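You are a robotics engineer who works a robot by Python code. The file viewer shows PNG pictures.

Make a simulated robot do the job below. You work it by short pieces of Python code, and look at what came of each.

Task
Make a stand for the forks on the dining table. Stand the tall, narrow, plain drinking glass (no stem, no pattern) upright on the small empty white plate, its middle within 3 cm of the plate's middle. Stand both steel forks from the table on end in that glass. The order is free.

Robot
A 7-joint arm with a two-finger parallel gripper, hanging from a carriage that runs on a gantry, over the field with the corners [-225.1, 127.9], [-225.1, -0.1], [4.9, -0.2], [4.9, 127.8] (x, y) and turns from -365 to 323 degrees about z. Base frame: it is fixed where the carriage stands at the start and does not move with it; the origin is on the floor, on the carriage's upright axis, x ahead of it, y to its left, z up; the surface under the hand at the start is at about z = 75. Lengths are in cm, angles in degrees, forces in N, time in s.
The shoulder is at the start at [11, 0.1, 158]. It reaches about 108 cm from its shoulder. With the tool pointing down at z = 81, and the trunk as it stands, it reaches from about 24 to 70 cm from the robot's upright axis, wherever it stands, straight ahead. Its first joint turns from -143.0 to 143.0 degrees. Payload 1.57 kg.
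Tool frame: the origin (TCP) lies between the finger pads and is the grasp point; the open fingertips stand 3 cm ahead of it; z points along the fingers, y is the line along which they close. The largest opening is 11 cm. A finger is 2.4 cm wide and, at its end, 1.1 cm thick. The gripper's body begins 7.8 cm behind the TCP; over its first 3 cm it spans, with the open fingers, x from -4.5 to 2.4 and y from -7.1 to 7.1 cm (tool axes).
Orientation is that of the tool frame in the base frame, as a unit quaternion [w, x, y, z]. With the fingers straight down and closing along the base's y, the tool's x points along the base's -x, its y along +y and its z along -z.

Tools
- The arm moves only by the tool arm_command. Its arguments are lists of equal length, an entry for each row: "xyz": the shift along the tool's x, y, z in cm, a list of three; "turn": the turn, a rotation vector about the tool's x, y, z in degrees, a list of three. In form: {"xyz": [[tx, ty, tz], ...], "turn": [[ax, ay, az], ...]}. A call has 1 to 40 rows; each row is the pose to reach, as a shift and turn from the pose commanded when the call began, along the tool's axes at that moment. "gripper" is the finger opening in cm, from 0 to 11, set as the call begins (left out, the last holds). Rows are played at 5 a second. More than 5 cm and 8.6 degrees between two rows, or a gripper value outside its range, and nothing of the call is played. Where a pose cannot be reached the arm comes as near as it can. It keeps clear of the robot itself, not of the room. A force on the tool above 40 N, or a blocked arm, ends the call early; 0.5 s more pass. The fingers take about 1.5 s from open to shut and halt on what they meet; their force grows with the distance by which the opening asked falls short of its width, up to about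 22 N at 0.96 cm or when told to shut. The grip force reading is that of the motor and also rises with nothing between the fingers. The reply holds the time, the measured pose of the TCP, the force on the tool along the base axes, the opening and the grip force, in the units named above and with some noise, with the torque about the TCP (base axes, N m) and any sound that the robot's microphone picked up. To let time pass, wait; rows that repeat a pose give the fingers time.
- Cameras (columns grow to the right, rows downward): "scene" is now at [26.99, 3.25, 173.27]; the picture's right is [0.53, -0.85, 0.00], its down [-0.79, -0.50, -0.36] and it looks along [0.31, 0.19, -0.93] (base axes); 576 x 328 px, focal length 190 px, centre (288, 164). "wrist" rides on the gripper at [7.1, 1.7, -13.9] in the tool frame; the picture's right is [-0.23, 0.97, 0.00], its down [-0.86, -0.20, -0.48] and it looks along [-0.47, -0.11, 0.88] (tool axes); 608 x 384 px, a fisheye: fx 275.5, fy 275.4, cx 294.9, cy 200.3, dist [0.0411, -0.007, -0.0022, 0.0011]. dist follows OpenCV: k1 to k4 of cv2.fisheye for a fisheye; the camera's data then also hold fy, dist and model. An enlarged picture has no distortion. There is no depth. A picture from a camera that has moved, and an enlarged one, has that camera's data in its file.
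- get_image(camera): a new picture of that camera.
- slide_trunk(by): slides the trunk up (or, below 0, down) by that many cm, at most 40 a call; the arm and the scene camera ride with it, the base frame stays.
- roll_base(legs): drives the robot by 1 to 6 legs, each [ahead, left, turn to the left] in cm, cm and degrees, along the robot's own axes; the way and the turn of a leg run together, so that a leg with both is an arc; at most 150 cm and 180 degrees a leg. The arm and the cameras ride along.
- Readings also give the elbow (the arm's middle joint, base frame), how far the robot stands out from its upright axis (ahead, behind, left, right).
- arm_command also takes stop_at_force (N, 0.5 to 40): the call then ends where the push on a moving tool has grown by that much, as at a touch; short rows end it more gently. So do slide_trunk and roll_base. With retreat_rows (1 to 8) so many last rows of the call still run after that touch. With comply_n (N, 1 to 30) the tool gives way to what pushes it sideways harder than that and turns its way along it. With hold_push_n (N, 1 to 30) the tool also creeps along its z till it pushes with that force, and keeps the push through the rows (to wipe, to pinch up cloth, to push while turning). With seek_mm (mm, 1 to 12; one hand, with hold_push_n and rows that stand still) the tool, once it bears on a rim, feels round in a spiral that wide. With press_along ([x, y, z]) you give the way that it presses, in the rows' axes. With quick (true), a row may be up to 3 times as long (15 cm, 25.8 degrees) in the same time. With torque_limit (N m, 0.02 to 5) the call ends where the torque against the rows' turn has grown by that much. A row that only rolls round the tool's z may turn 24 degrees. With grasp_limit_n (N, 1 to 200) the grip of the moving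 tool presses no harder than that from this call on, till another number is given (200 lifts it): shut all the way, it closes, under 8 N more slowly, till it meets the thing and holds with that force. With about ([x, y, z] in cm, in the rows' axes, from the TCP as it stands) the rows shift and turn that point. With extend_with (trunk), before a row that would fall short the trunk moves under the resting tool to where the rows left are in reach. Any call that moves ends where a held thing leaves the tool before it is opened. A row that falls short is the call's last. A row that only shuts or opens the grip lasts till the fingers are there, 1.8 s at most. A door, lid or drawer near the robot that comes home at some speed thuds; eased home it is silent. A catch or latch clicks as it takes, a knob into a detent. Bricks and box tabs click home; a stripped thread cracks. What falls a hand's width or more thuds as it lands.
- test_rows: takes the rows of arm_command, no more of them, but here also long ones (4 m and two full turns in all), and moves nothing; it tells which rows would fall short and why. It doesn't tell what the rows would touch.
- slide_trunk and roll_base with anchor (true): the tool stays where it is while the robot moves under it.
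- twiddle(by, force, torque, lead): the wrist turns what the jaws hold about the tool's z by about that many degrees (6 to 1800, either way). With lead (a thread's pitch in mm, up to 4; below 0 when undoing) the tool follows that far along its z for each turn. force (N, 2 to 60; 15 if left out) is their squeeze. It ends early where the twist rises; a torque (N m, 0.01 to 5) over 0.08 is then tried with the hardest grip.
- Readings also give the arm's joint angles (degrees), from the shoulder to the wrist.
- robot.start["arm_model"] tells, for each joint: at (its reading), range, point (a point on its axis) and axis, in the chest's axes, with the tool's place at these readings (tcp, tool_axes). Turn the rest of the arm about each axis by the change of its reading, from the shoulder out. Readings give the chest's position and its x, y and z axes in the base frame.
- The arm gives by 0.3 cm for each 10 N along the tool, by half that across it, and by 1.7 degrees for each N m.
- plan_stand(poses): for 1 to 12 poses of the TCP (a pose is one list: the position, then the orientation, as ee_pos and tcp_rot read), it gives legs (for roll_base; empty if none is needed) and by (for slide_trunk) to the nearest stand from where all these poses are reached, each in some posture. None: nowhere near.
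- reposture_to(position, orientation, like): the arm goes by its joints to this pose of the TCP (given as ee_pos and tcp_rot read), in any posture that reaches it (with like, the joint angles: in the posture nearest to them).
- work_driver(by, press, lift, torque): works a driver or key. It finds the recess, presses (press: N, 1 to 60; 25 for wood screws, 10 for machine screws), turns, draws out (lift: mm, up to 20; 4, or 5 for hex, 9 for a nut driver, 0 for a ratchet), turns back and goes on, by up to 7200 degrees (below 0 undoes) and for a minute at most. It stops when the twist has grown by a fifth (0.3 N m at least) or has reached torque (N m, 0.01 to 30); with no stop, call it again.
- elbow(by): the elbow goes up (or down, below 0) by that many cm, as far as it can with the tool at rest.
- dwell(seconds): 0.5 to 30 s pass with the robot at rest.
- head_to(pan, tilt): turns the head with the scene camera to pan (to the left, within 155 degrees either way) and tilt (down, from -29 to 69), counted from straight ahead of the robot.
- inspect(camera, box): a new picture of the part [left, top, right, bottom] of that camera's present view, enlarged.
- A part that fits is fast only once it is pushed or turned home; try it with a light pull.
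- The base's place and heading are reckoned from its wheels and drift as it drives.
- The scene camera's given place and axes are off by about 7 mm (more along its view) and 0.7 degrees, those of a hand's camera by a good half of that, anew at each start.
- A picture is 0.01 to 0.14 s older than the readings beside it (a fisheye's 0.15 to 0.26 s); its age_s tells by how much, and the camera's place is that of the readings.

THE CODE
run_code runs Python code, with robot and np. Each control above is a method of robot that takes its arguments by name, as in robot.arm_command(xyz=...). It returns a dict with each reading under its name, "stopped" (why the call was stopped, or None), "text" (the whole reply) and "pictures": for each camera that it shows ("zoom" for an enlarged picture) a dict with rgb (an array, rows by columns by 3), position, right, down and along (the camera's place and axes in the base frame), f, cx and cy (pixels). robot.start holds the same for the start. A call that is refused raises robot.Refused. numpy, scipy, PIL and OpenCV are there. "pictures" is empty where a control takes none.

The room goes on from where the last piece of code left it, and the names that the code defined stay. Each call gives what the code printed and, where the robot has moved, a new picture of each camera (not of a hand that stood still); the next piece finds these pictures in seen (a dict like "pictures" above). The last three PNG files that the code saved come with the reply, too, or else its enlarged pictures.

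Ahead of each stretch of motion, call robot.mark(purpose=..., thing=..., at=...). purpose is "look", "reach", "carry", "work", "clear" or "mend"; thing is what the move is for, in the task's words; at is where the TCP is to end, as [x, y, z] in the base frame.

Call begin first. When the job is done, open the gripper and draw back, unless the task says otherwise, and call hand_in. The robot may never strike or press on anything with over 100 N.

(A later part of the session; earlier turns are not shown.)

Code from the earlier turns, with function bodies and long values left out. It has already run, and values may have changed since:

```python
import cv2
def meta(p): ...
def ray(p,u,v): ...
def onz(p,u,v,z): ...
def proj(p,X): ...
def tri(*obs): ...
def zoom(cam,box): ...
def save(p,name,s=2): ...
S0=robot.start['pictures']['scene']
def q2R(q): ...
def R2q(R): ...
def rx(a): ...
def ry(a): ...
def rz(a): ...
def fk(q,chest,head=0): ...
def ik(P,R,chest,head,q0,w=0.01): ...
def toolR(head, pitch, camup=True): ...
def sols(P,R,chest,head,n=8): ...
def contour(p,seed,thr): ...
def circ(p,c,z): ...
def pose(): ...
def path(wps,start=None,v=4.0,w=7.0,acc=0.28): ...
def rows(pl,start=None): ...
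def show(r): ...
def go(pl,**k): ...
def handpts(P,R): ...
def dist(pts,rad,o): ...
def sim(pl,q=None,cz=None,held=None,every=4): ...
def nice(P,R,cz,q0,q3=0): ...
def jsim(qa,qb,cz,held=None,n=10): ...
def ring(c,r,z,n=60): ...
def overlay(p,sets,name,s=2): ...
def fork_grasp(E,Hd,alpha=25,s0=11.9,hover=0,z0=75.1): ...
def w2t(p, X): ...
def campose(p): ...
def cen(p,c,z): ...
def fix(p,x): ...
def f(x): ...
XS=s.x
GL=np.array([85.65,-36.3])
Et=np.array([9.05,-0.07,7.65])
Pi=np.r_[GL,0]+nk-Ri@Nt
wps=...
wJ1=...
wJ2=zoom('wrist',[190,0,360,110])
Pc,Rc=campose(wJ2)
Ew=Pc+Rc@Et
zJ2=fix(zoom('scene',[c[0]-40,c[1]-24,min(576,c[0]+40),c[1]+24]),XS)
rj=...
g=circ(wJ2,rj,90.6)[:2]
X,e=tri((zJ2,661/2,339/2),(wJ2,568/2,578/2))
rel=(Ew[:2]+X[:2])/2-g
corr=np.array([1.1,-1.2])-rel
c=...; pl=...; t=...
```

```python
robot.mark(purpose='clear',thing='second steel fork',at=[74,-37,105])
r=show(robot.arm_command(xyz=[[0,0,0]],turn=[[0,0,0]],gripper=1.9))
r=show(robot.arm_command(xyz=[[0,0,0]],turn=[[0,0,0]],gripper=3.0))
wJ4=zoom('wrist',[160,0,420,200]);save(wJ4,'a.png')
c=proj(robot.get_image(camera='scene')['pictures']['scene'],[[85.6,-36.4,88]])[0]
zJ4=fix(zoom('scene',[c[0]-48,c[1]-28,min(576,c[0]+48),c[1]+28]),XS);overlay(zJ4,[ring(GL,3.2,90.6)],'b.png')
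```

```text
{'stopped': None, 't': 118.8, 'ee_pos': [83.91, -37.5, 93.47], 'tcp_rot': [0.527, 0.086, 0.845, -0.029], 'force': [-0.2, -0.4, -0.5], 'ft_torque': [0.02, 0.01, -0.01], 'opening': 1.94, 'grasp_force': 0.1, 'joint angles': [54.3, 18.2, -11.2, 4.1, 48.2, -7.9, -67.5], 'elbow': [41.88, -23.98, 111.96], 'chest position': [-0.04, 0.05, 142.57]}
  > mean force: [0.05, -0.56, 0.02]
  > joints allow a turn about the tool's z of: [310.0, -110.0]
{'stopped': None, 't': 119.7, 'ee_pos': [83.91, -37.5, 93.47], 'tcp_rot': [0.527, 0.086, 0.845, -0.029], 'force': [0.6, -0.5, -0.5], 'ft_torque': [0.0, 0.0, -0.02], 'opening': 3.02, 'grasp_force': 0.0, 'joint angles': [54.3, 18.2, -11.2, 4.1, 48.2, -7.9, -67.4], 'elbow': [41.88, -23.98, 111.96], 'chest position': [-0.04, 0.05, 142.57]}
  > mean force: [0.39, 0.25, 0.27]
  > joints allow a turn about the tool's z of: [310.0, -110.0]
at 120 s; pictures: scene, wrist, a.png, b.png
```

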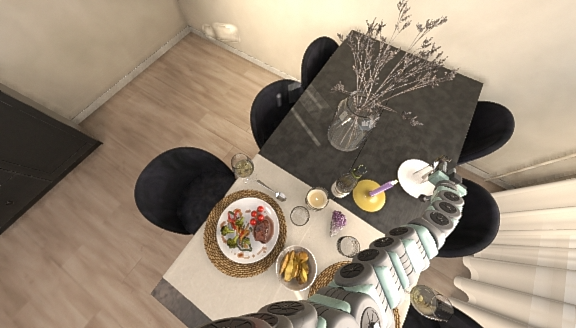

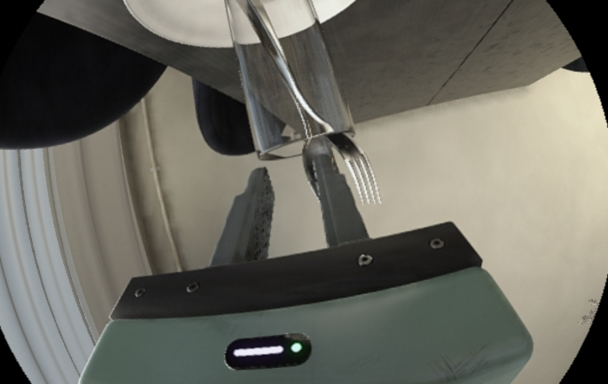

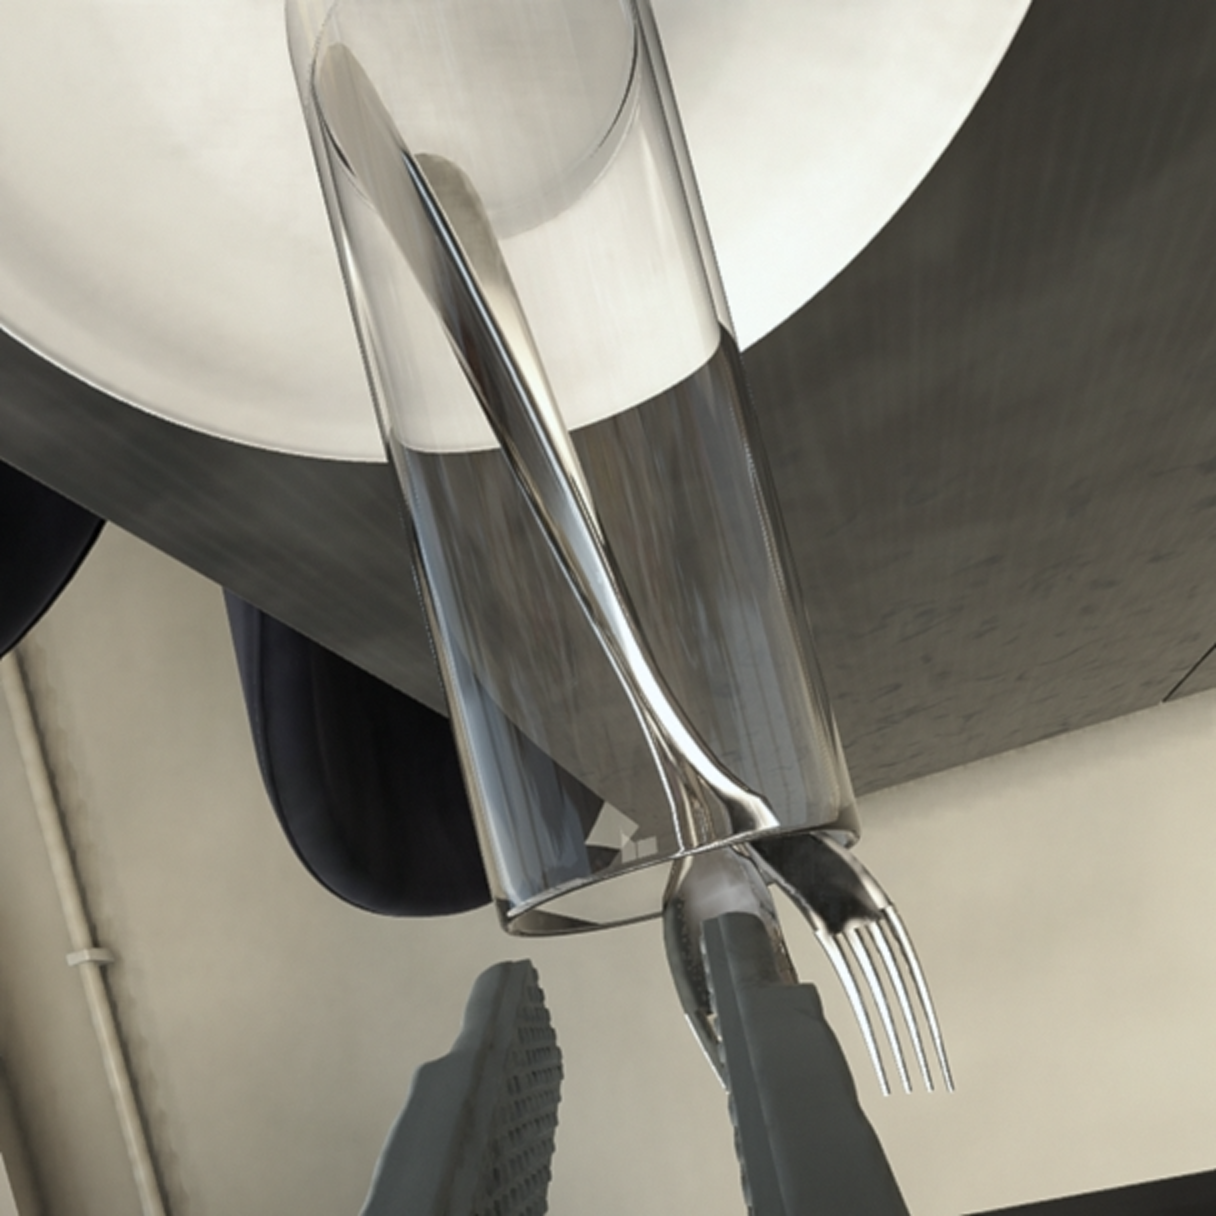

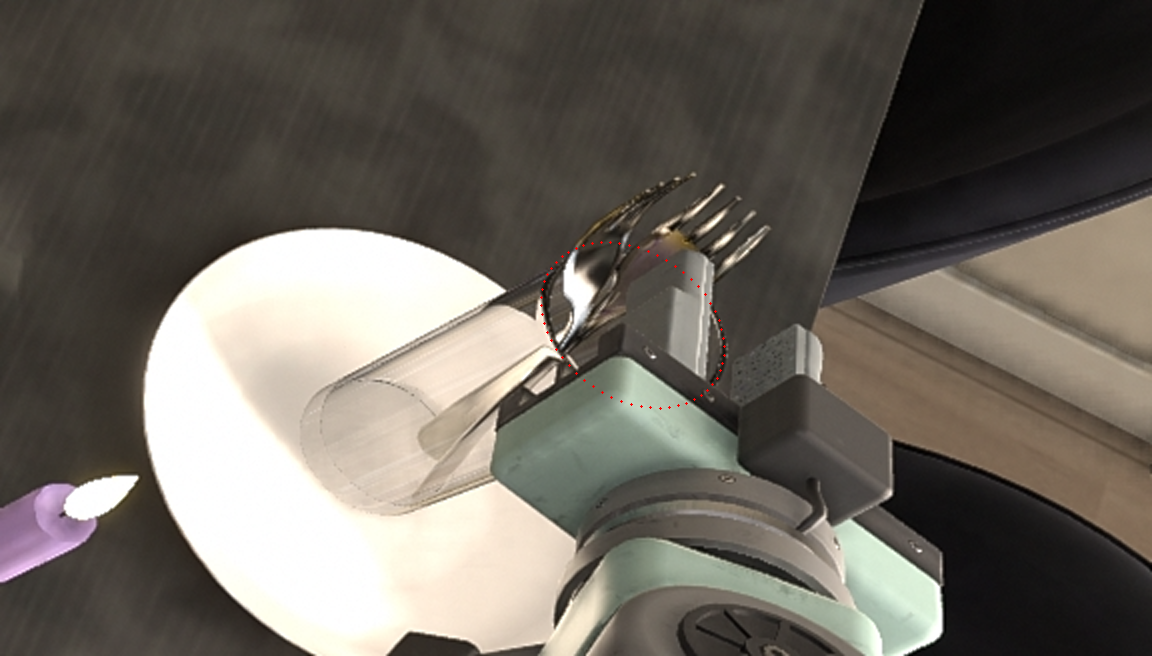

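```python
P,R=pose();bk=-R[:,2]
pl=path([(P+bk*5,R),([74,-38,103],toolR(-5,40,False))],v=2.5,acc=0.2)
t=robot.test_rows(**rows(pl))['text'];print(t)
if 'every row' in t:
    robot.mark(purpose='clear',thing='second steel fork',at=[74,-38,103])
    r=go(path([(P+bk*5.5,R)],v=2,acc=0.25))
    r=go(path([([74,-38,103],toolR(-5,40,False))],v=2.5),gripper=9)
    wK=zoom('wrist',[190,0,410,200]);save(wK,'a.png')
    c=proj(robot.get_image(camera='scene')['pictures']['scene'],[[85.6,-36.4,85]])[0]
    zK=fix(zoom('scene',[c[0]-48,c[1]-28,min(576,c[0]+48),c[1]+28]),XS);overlay(zK,[ring(GL,3.2,90.6),ring((85.05,-36.45),9.9,77)],'b.png')
    wK2=zoom('wrist',[0,0,608,384]);save(wK2,'c.png')
```

```text
every row is in reach
{'stopped': None, 't': 121.5, 'ee_pos': [78.98, -36.66, 95.83], 'tcp_rot': [0.527, 0.085, 0.845, -0.028], 'force': [0.0, 0.3, 0.2], 'ft_torque': [0.0, -0.02, 0.02], 'opening': 3.02, 'grasp_force': 0.0, 'joint angles': [63.8, 11.8, -17.3, 12.7, 19.7, -14.3, -52.3], 'elbow': [37.85, -19.67, 108.65], 'chest position': [-0.04, 0.05, 142.58]}
  > joints allow a turn about the tool's z of: [230.0, -130.0]
{'stopped': None, 't': 123.3, 'ee_pos': [74.06, -38.13, 102.86], 'tcp_rot': [0.422, 0.042, 0.905, -0.019], 'force': [-0.1, -0.5, 0.4], 'ft_torque': [0.0, -0.01, -0.03], 'opening': 8.96, 'grasp_force': 0.2, 'joint angles': [59.4, 12.9, -15.7, 19.3, 7.2, -26.8, -40.9], 'elbow': [38.51, -21.42, 113.78], 'chest position': [-0.04, 0.05, 142.58]}
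  > joints allow a turn about the tool's z of: [210.0, -140.0]
at 123 s; pictures: scene, wrist, a.png, b.png, c.png
```

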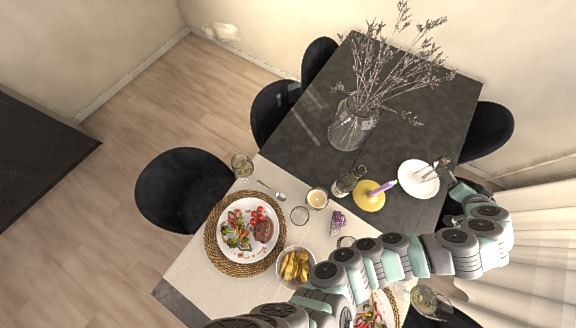

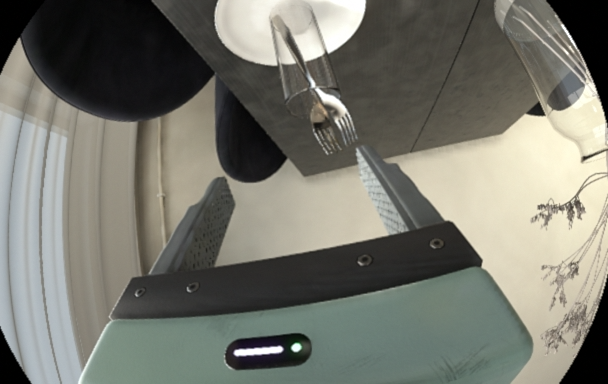

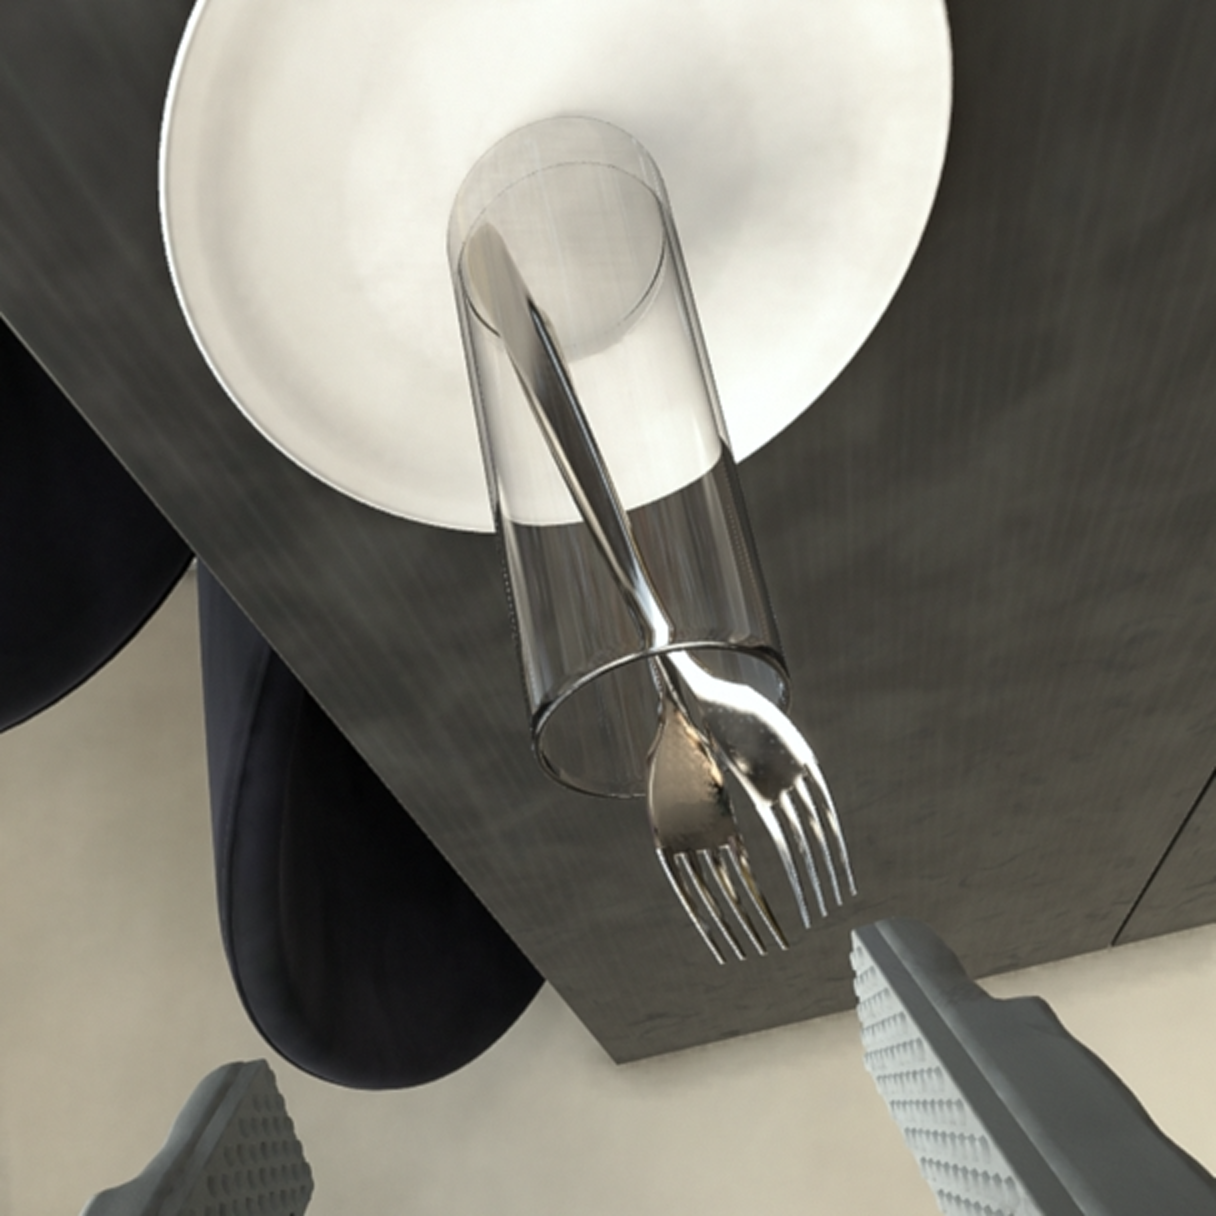

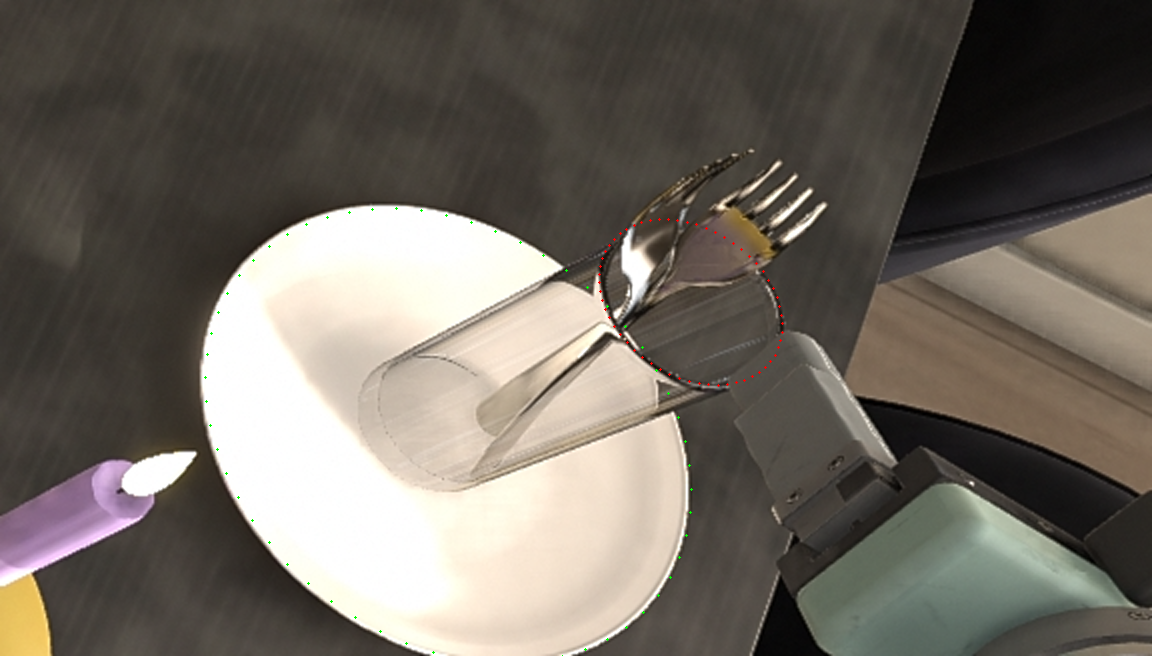

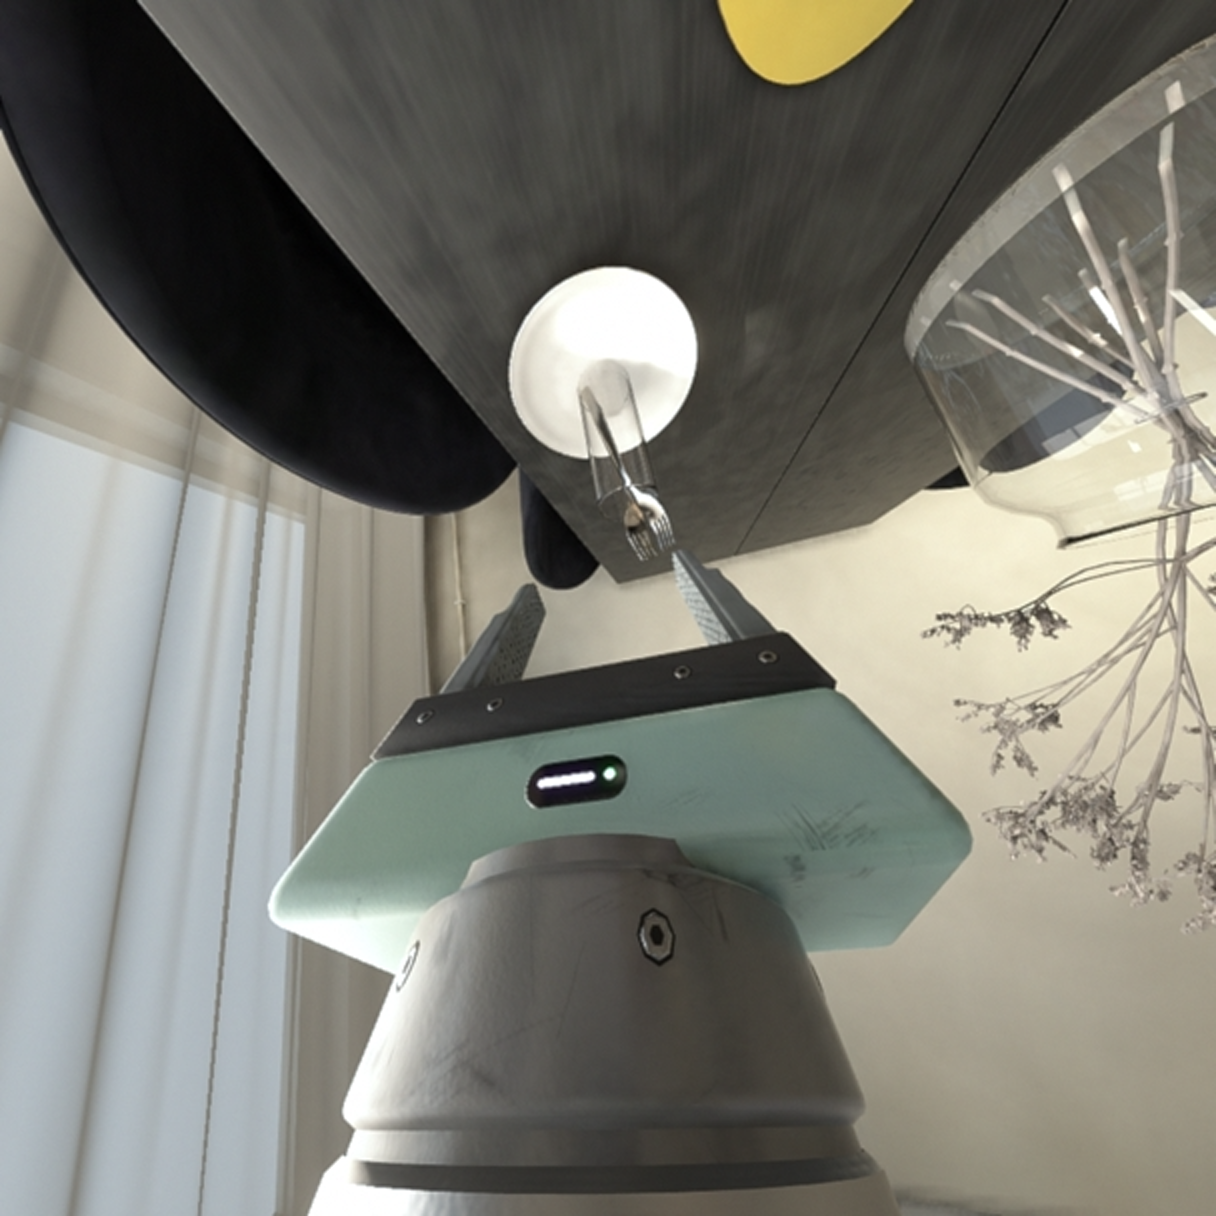

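```python
pc=circ(wK2,contour(wK2,(305,155),150)[:110],77)
pe=np.array([(190,5),(165,110),(160,200),(185,330),(260,445),(360,510),(480,532),(750,455),(850,355),(925,220),(952,90),(945,5)])/2
fe=np.array([(460,265),(478,210),(525,172),(580,161),(630,175),(660,210),(663,260),(645,302),(495,332),(468,300)])/2
a=circ(wK,pe,77);b=circ(wK,fe,76.9);print('plate',a,'glass',b,'off',np.linalg.norm(a[:2]-b[:2]))
print('fork2 end',tri((wJ4,425/2,153/2),(zJ4,421/2,443/2)),'tips',tri((wK,755/2,956/2),(zK,803/2,181/2)))
print('fork1 end',tri((wK,485/2,223/2),(zK,473/2,478/2)),'tips',tri((wK,833/2,912/2),(zK,742/2,154/2)))
S1=robot.get_image(camera='scene')['pictures']['scene']
def top(p,z=76):
    xs,ys=np.meshgrid(np.arange(-25,110,0.25),np.arange(45,-60,-0.25))
    uv=proj(fix(p,XS),np.c_[xs.ravel(),ys.ravel(),np.full(xs.size,z)]).astype(np.float32)
    return cv2.remap(np.asarray(p['rgb']),uv[:,0].reshape(xs.shape),uv[:,1].reshape(xs.shape),cv2.INTER_CUBIC)
save(np.hstack([top(S0),top(S1)]),'a.png',1)
```

```text
plate [ 85.02 -36.24   9.93   0.08] glass [ 85.43 -36.21   2.68   0.05] off 0.4094890200744207
fork2 end (array([ 86.19, -37.66,  76.91]), [0.05, 0.05]) tips (array([ 87.91, -35.4 ,  95.96]), [0.09, 0.09])
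fork1 end (array([ 82.92, -37.74,  77.8 ]), [0.04, 0.04]) tips (array([ 88.12, -33.45,  95.41]), [0.27, 0.27])
at 123 s; pictures: a.png
```

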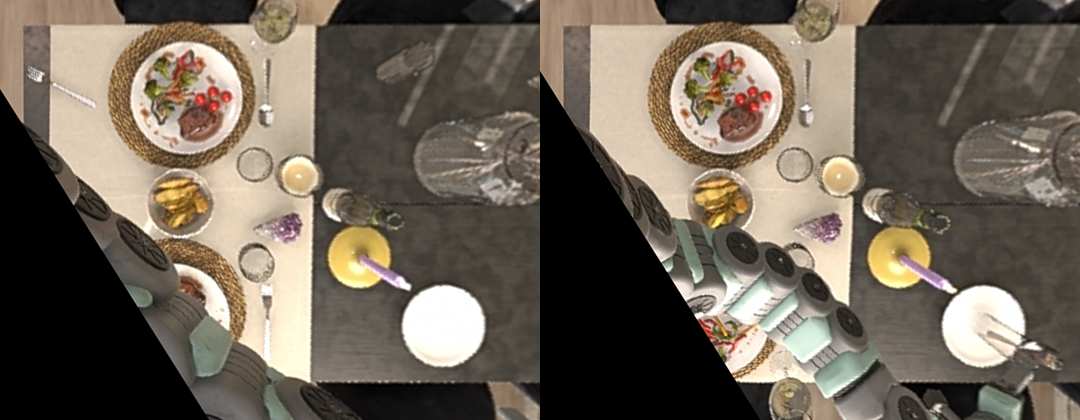

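Request:
hand_in()

```text
Handed in.
```

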